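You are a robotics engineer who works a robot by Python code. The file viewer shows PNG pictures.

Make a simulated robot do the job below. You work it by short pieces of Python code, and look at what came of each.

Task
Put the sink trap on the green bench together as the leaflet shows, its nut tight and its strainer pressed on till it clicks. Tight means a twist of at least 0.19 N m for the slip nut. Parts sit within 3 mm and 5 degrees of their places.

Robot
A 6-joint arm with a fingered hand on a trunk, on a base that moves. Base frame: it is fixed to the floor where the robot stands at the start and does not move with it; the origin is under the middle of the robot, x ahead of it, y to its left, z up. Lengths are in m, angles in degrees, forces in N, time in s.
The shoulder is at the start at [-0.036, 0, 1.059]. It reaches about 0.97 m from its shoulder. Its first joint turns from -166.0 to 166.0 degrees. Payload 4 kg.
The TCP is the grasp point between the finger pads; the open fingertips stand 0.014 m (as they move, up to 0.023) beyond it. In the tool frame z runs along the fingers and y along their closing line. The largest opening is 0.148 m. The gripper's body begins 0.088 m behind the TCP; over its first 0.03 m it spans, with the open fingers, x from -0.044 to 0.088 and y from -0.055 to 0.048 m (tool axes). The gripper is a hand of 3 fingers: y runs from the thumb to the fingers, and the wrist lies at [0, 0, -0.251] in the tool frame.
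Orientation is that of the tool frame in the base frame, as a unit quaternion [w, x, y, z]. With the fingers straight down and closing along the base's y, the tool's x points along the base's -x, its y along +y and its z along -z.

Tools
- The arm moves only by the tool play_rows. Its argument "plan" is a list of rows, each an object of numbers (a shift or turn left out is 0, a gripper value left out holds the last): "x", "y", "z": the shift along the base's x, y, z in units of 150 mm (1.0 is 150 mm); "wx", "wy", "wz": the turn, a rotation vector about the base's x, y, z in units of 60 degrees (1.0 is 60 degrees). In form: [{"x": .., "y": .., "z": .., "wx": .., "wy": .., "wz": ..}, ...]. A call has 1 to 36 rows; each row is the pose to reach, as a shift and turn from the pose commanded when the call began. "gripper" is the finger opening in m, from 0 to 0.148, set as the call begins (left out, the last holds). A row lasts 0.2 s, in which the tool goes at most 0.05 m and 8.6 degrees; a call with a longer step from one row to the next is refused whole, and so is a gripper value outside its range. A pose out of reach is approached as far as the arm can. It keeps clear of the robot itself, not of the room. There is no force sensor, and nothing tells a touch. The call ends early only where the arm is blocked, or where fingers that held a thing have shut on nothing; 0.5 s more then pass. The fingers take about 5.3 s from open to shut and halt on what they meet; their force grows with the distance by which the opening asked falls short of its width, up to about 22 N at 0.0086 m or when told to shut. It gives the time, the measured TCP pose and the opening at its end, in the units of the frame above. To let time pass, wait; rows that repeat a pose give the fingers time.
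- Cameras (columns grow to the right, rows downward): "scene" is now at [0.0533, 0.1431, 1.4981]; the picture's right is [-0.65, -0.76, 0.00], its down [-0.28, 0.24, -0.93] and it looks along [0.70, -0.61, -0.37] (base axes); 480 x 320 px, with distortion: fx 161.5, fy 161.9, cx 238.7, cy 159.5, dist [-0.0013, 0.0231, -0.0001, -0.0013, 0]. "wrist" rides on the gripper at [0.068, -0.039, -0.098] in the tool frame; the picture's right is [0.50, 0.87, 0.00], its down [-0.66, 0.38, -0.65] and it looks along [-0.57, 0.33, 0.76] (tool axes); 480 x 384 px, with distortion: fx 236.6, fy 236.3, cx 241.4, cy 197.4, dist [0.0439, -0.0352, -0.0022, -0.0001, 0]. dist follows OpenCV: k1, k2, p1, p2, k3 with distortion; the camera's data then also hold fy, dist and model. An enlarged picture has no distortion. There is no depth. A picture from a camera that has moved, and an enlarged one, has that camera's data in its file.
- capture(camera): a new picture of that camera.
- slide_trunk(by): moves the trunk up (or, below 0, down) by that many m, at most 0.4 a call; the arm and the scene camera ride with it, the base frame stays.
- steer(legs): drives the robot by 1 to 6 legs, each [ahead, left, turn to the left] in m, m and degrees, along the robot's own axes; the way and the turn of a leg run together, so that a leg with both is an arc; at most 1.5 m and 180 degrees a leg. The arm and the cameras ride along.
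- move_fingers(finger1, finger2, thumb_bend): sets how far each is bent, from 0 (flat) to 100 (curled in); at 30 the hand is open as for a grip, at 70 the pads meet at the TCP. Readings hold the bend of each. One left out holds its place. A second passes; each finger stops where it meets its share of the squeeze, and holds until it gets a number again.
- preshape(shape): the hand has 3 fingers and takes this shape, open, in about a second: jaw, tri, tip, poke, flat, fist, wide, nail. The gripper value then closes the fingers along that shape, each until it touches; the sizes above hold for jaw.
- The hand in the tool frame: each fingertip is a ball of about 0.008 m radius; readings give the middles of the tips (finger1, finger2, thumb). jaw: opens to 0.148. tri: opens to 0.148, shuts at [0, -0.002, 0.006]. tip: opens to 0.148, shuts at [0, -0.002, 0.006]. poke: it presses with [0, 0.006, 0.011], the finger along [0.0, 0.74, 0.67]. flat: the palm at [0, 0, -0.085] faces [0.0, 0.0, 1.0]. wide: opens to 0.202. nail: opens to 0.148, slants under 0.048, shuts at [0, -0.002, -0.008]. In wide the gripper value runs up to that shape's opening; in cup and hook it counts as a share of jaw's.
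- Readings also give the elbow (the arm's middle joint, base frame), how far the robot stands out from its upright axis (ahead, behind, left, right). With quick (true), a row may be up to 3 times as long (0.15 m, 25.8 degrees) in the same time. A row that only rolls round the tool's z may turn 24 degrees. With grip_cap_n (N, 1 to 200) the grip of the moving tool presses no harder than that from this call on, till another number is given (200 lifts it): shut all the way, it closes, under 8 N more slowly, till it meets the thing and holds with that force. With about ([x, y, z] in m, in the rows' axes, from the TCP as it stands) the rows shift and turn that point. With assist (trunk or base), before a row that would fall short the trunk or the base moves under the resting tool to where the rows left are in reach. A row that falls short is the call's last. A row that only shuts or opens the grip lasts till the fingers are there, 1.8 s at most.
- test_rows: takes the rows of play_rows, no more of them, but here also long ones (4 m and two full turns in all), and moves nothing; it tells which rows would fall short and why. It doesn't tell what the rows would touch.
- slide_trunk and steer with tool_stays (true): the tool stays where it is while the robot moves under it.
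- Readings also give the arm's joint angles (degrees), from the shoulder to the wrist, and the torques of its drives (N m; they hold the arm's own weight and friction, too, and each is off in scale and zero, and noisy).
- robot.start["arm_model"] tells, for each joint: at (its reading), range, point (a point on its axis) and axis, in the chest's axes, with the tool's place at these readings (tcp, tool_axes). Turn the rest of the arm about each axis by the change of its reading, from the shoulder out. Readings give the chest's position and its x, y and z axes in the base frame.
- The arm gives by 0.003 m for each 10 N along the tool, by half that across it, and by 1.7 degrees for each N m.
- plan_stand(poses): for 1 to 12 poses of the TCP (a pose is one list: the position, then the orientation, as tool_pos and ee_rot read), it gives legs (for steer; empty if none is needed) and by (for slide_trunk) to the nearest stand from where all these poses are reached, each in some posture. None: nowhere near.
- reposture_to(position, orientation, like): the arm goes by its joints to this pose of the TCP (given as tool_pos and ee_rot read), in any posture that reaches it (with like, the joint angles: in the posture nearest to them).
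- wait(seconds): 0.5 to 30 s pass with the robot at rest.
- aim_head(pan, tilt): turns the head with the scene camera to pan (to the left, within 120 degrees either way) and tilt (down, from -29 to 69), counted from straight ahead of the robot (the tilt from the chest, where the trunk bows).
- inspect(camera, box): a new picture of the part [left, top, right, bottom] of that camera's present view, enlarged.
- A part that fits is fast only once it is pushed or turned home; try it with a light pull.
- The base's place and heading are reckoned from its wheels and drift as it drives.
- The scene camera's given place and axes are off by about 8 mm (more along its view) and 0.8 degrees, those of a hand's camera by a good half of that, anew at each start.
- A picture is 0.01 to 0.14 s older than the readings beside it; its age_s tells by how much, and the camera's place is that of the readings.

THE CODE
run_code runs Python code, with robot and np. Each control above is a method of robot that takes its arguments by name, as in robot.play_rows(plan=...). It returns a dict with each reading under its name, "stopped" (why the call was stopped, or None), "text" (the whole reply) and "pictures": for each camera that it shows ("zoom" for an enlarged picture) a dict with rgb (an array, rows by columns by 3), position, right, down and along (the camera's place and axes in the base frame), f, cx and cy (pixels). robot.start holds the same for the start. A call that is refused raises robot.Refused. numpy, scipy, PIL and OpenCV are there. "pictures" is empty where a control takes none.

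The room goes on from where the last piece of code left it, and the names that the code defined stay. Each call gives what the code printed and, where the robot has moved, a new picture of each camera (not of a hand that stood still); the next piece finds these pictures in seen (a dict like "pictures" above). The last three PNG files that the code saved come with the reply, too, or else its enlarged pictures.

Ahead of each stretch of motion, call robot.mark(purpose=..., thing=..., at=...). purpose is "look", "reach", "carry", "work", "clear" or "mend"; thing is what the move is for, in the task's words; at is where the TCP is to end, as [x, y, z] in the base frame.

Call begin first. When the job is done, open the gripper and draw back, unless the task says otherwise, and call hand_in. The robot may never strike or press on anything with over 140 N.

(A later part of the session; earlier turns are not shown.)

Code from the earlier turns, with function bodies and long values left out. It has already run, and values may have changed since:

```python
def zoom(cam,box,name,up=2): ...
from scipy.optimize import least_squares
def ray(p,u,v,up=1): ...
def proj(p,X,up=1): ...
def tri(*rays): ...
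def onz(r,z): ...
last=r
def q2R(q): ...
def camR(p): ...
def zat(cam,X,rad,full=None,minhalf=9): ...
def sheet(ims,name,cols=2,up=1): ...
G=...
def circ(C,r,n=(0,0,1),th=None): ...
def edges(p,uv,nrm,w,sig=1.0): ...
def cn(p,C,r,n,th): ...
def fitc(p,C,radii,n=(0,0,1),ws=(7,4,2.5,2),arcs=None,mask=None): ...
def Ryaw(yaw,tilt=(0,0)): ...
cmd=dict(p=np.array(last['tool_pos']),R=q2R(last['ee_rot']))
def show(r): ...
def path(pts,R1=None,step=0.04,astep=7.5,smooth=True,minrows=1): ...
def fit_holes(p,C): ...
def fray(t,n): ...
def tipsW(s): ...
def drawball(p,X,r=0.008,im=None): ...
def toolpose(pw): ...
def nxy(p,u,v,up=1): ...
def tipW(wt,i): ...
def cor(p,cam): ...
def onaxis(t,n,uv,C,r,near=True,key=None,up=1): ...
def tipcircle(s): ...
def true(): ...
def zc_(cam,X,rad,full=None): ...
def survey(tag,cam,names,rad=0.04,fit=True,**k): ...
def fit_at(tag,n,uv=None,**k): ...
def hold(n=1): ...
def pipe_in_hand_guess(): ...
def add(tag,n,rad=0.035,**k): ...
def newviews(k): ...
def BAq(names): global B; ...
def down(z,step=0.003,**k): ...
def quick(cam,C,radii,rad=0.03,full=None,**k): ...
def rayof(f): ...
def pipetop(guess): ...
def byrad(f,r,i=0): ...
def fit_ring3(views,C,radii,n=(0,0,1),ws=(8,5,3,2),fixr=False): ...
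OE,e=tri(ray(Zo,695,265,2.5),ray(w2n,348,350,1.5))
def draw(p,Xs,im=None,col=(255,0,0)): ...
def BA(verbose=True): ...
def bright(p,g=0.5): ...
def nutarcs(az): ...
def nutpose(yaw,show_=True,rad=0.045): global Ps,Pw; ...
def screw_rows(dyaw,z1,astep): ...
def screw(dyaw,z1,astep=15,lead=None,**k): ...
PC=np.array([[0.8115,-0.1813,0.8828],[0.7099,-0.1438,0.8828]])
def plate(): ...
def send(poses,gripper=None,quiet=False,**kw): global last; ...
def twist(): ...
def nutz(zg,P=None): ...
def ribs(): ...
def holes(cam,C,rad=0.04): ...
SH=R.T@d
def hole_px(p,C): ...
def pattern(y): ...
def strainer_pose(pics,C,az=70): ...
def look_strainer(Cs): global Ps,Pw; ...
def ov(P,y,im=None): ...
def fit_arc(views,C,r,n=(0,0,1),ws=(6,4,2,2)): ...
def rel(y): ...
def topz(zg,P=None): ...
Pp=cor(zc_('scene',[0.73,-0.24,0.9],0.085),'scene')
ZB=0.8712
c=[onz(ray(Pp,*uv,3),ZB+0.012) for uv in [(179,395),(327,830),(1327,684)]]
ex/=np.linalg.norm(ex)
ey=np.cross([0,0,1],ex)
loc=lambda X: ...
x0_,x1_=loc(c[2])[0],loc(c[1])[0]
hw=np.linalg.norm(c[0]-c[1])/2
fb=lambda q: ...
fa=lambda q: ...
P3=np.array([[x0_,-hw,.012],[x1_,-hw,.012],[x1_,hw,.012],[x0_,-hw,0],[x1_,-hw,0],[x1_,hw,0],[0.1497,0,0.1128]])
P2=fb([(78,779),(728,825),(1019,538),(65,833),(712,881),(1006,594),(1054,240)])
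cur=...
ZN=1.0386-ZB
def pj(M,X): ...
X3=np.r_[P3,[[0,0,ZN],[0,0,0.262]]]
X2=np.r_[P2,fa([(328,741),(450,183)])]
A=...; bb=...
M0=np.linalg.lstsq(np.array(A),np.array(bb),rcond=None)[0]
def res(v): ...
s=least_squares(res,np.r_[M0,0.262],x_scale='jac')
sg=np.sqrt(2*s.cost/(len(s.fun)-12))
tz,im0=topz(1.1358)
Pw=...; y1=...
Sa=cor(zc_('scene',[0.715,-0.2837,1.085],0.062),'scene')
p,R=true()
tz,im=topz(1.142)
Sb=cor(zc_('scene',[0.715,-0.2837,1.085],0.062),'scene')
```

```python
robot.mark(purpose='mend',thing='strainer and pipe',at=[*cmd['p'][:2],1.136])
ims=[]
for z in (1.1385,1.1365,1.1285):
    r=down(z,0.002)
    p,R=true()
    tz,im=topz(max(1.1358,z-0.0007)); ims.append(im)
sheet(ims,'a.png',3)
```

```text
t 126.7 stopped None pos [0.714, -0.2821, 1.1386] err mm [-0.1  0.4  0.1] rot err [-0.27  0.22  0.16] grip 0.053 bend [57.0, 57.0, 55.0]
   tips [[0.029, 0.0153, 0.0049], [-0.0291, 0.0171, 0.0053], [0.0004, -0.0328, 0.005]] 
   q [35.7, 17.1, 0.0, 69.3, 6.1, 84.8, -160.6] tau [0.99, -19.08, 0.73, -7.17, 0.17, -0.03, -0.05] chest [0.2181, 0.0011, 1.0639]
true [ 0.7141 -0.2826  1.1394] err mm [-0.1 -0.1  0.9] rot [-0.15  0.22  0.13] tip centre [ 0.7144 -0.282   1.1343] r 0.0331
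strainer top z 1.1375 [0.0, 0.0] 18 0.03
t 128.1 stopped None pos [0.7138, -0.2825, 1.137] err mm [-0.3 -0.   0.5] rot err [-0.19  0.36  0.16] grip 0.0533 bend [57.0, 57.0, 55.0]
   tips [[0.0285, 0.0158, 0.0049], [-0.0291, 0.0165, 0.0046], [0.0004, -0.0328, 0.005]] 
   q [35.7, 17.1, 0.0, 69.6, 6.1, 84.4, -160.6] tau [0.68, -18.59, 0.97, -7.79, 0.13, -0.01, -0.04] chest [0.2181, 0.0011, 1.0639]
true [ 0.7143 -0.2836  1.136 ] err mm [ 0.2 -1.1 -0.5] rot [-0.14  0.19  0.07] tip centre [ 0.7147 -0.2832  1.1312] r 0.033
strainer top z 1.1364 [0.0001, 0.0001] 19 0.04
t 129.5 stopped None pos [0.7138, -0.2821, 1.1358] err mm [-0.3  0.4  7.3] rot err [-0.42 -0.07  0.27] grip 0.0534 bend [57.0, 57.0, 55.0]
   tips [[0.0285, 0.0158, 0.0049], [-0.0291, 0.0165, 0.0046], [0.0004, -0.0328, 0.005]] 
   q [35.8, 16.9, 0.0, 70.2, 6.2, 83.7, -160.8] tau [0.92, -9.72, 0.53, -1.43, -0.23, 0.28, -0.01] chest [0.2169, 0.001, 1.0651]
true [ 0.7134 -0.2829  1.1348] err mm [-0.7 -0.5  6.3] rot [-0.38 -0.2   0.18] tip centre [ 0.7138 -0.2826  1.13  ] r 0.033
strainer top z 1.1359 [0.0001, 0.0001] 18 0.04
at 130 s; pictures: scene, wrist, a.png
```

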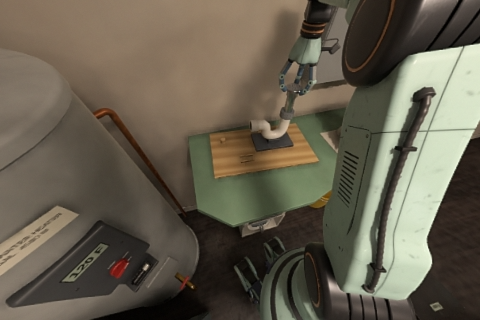

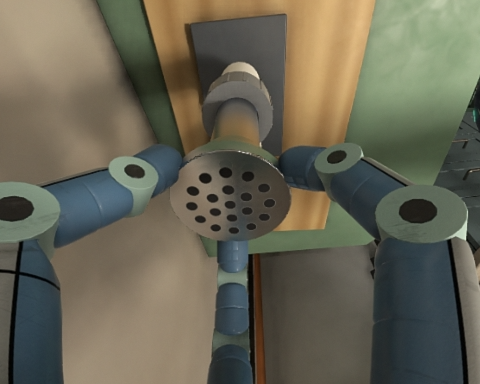

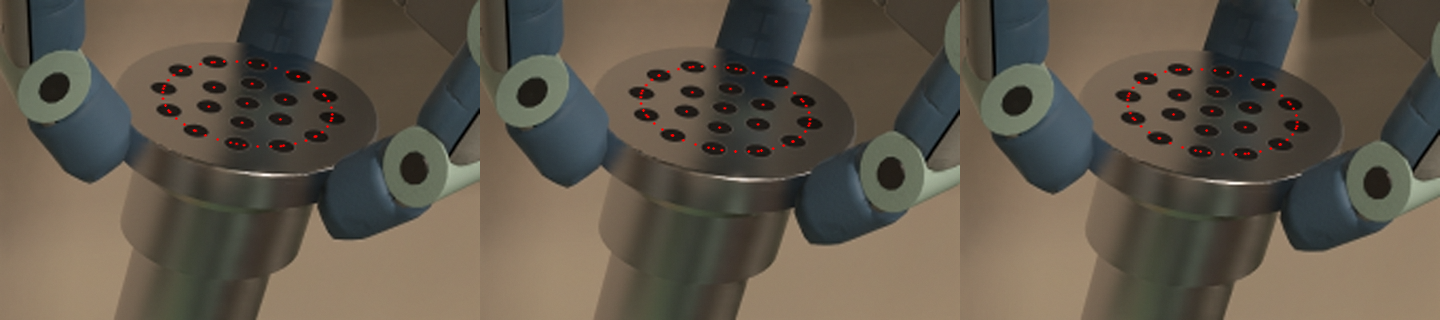

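```python
robot.mark(purpose='clear',thing='strainer',at=[0.59,-0.30,1.22])
x_,y_=cmd['p'][:2]
r=send([(np.array([x_,y_,z]),cmd['R']) for z in (1.133,1.135,1.1355)],gripper=0.08)
assert last['grip_width']>0.068
r=send(path([[x_,y_,1.195],[0.59,-0.30,1.22]],Ryaw(20),step=0.03))
tz,im=topz(1.136)
nz,im2=nutz(1.0386)
Cs=np.array([0.7151,-0.2831,tz])
Pw=cor(zc_('wrist',Cs,0.04),'wrist');Ps=cor(zc_('scene',Cs,0.035),'scene')
try: strainer_pose([Ps],Cs); strainer_pose([Pw,Ps],Cs)
except Exception as e: print(e)
Sf=cor(zc_('scene',[0.73,-0.25,1.0],0.16),'scene'); Wf=cor(zc_('wrist',[0.715,-0.283,1.06],0.11),'wrist')
sheet([draw(Sf,np.r_[PC,[[0.7148,-0.2834,z] for z in np.arange(0.96,1.14,0.02)]]),Wf,im,im2],'a.png',2,2)
```

```text
t 130.5 stopped None pos [0.7136, -0.2826, 1.1358] err mm [-0.5 -0.1  0.3] rot err [-0.01  0.18  0.02] grip 0.0797 bend [49.0, 48.0, 48.0]
   tips [[0.0411, 0.0239, 0.0052], [-0.0424, 0.024, 0.0055], [-0.0001, -0.0473, 0.005]] 
   q [35.8, 17.2, 0.0, 69.6, 6.2, 84.4, -160.7] tau [1.05, -18.15, 0.94, -7.02, -0.02, 0.01, 0.03] chest [0.2174, 0.0005, 1.065]
t 132.6 stopped None pos [0.5907, -0.3007, 1.2206] err mm [ 0.7 -0.7  0.6] rot err [ 0.04 -0.23  0.04] grip 0.0797 bend [49.0, 48.0, 48.0]
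   tips [[0.0411, 0.0239, 0.0052], [-0.0407, 0.0242, 0.0066], [-0.0001, -0.0473, 0.005]] 
   q [49.2, 4.3, 0.0, 76.2, 7.9, 92.7, -158.0] tau [0.3, -12.91, 0.74, -7.07, -0.1, 0.01, -0.02] chest [0.2189, 0.001, 1.0641]
strainer top z 1.1358 [0.0003, 0.0003] 19 0.03
nut top 1.0386 thread end 1.0081
strainer top [ 0.7159 -0.2833  1.1356] lean [ 0.17 -0.04] az 69.4 0.487 n [19] med 0.05
strainer top [ 0.7151 -0.2824  1.136 ] lean [ 0.17 -0.09] az 69.5 0.486 n [19, 19] med 0.37
at 133 s; pictures: scene, wrist, a.png
```

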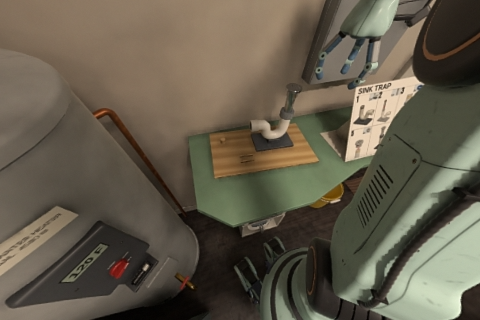

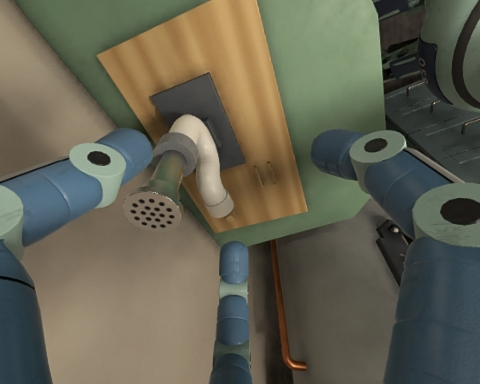

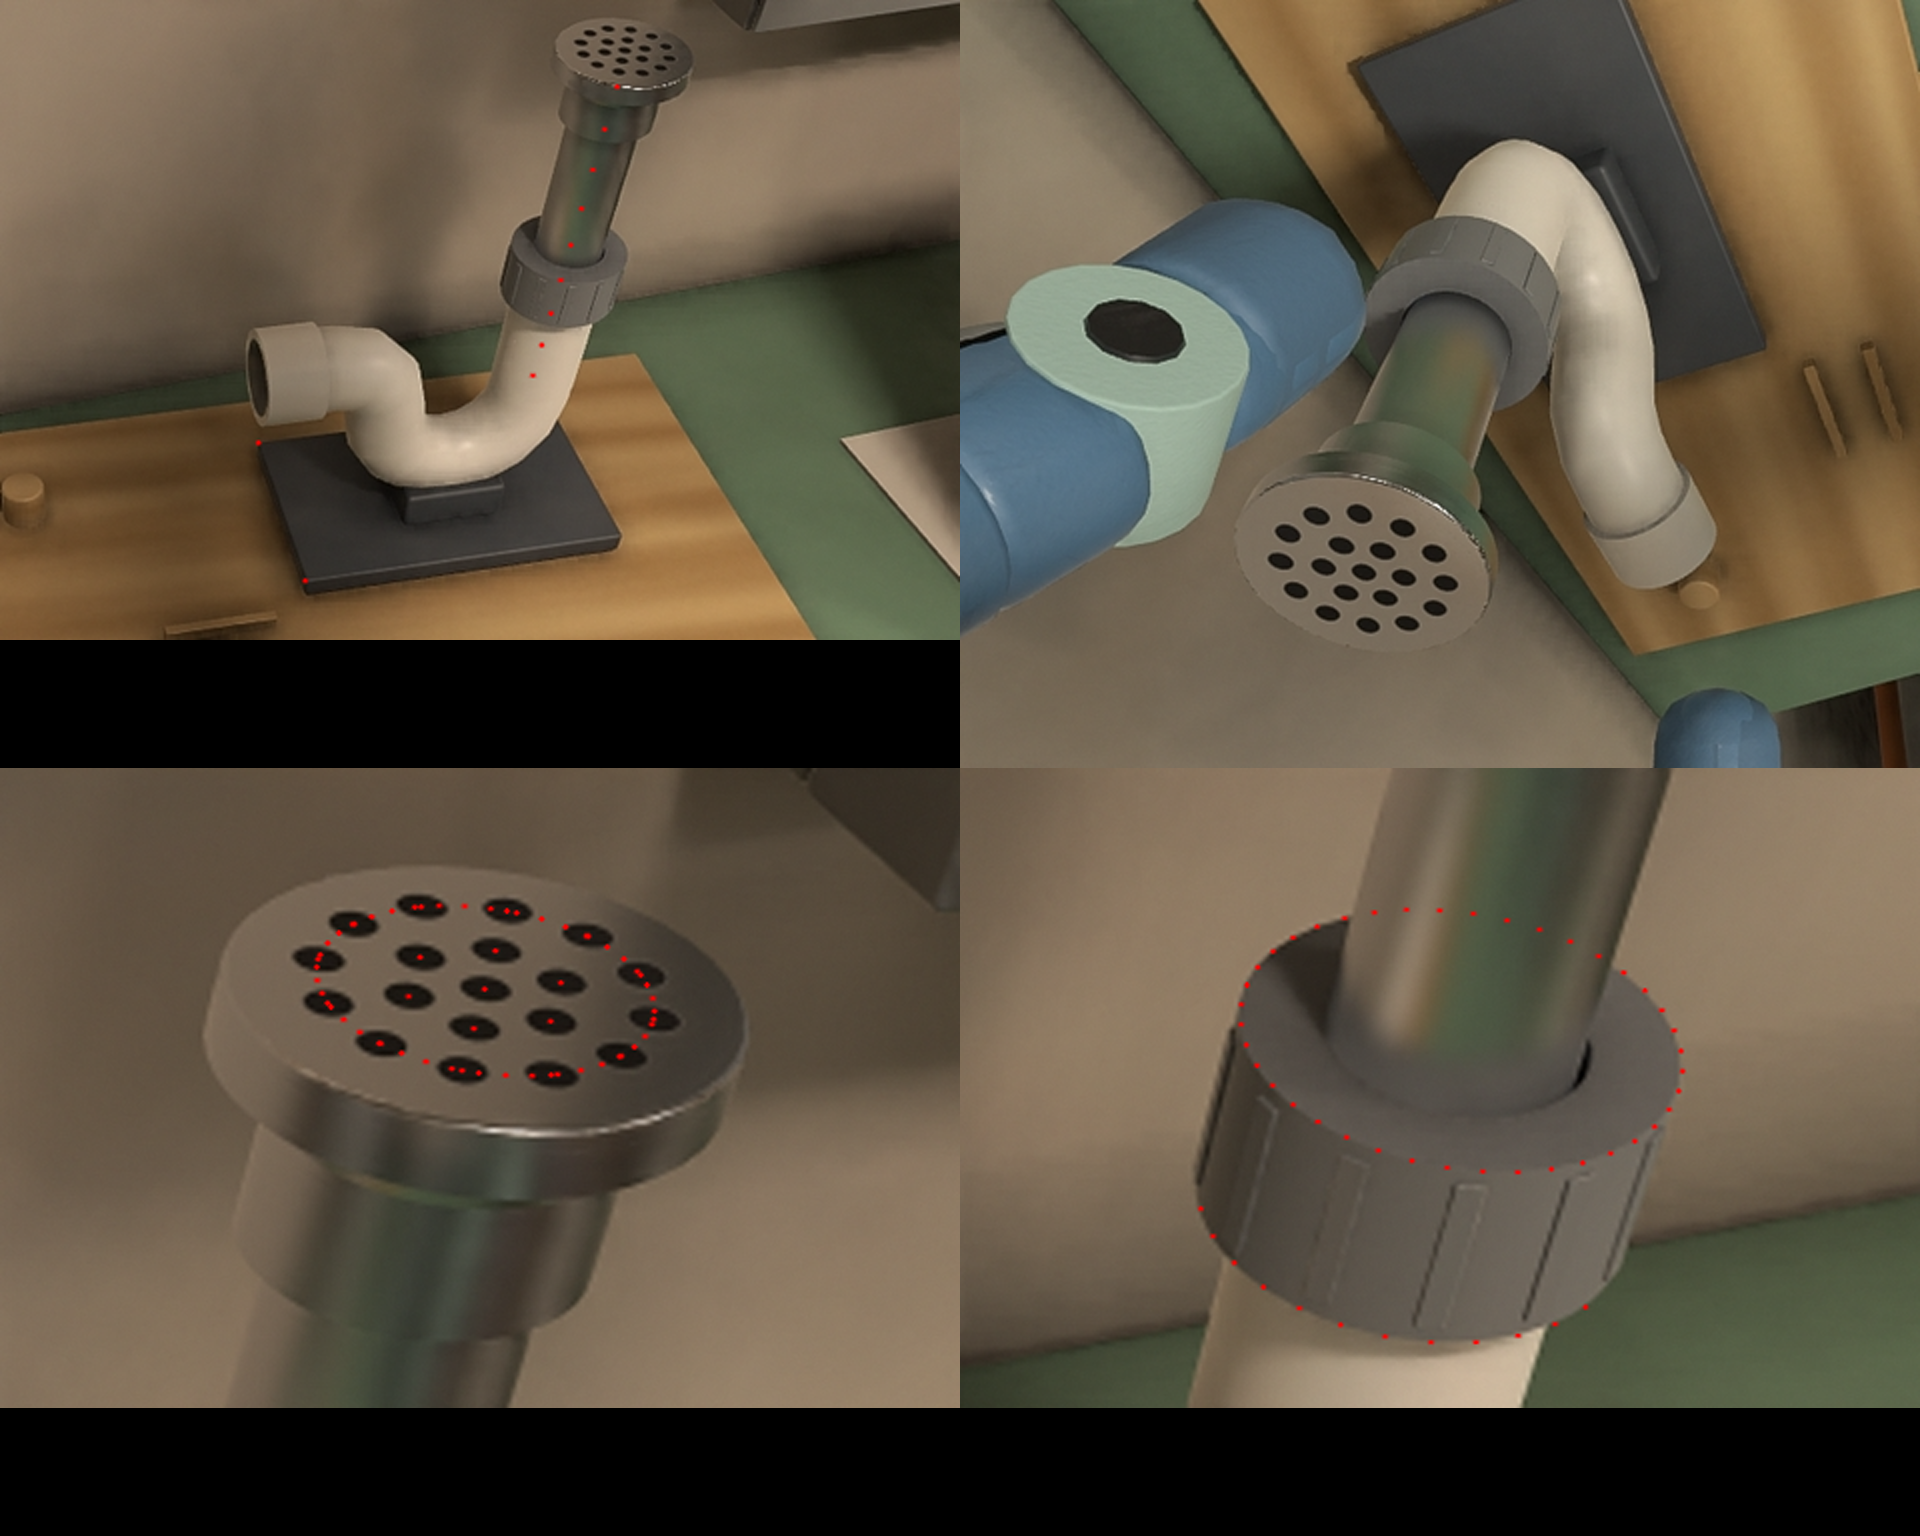

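Request:
hand_in()

```text
Handed in.
```

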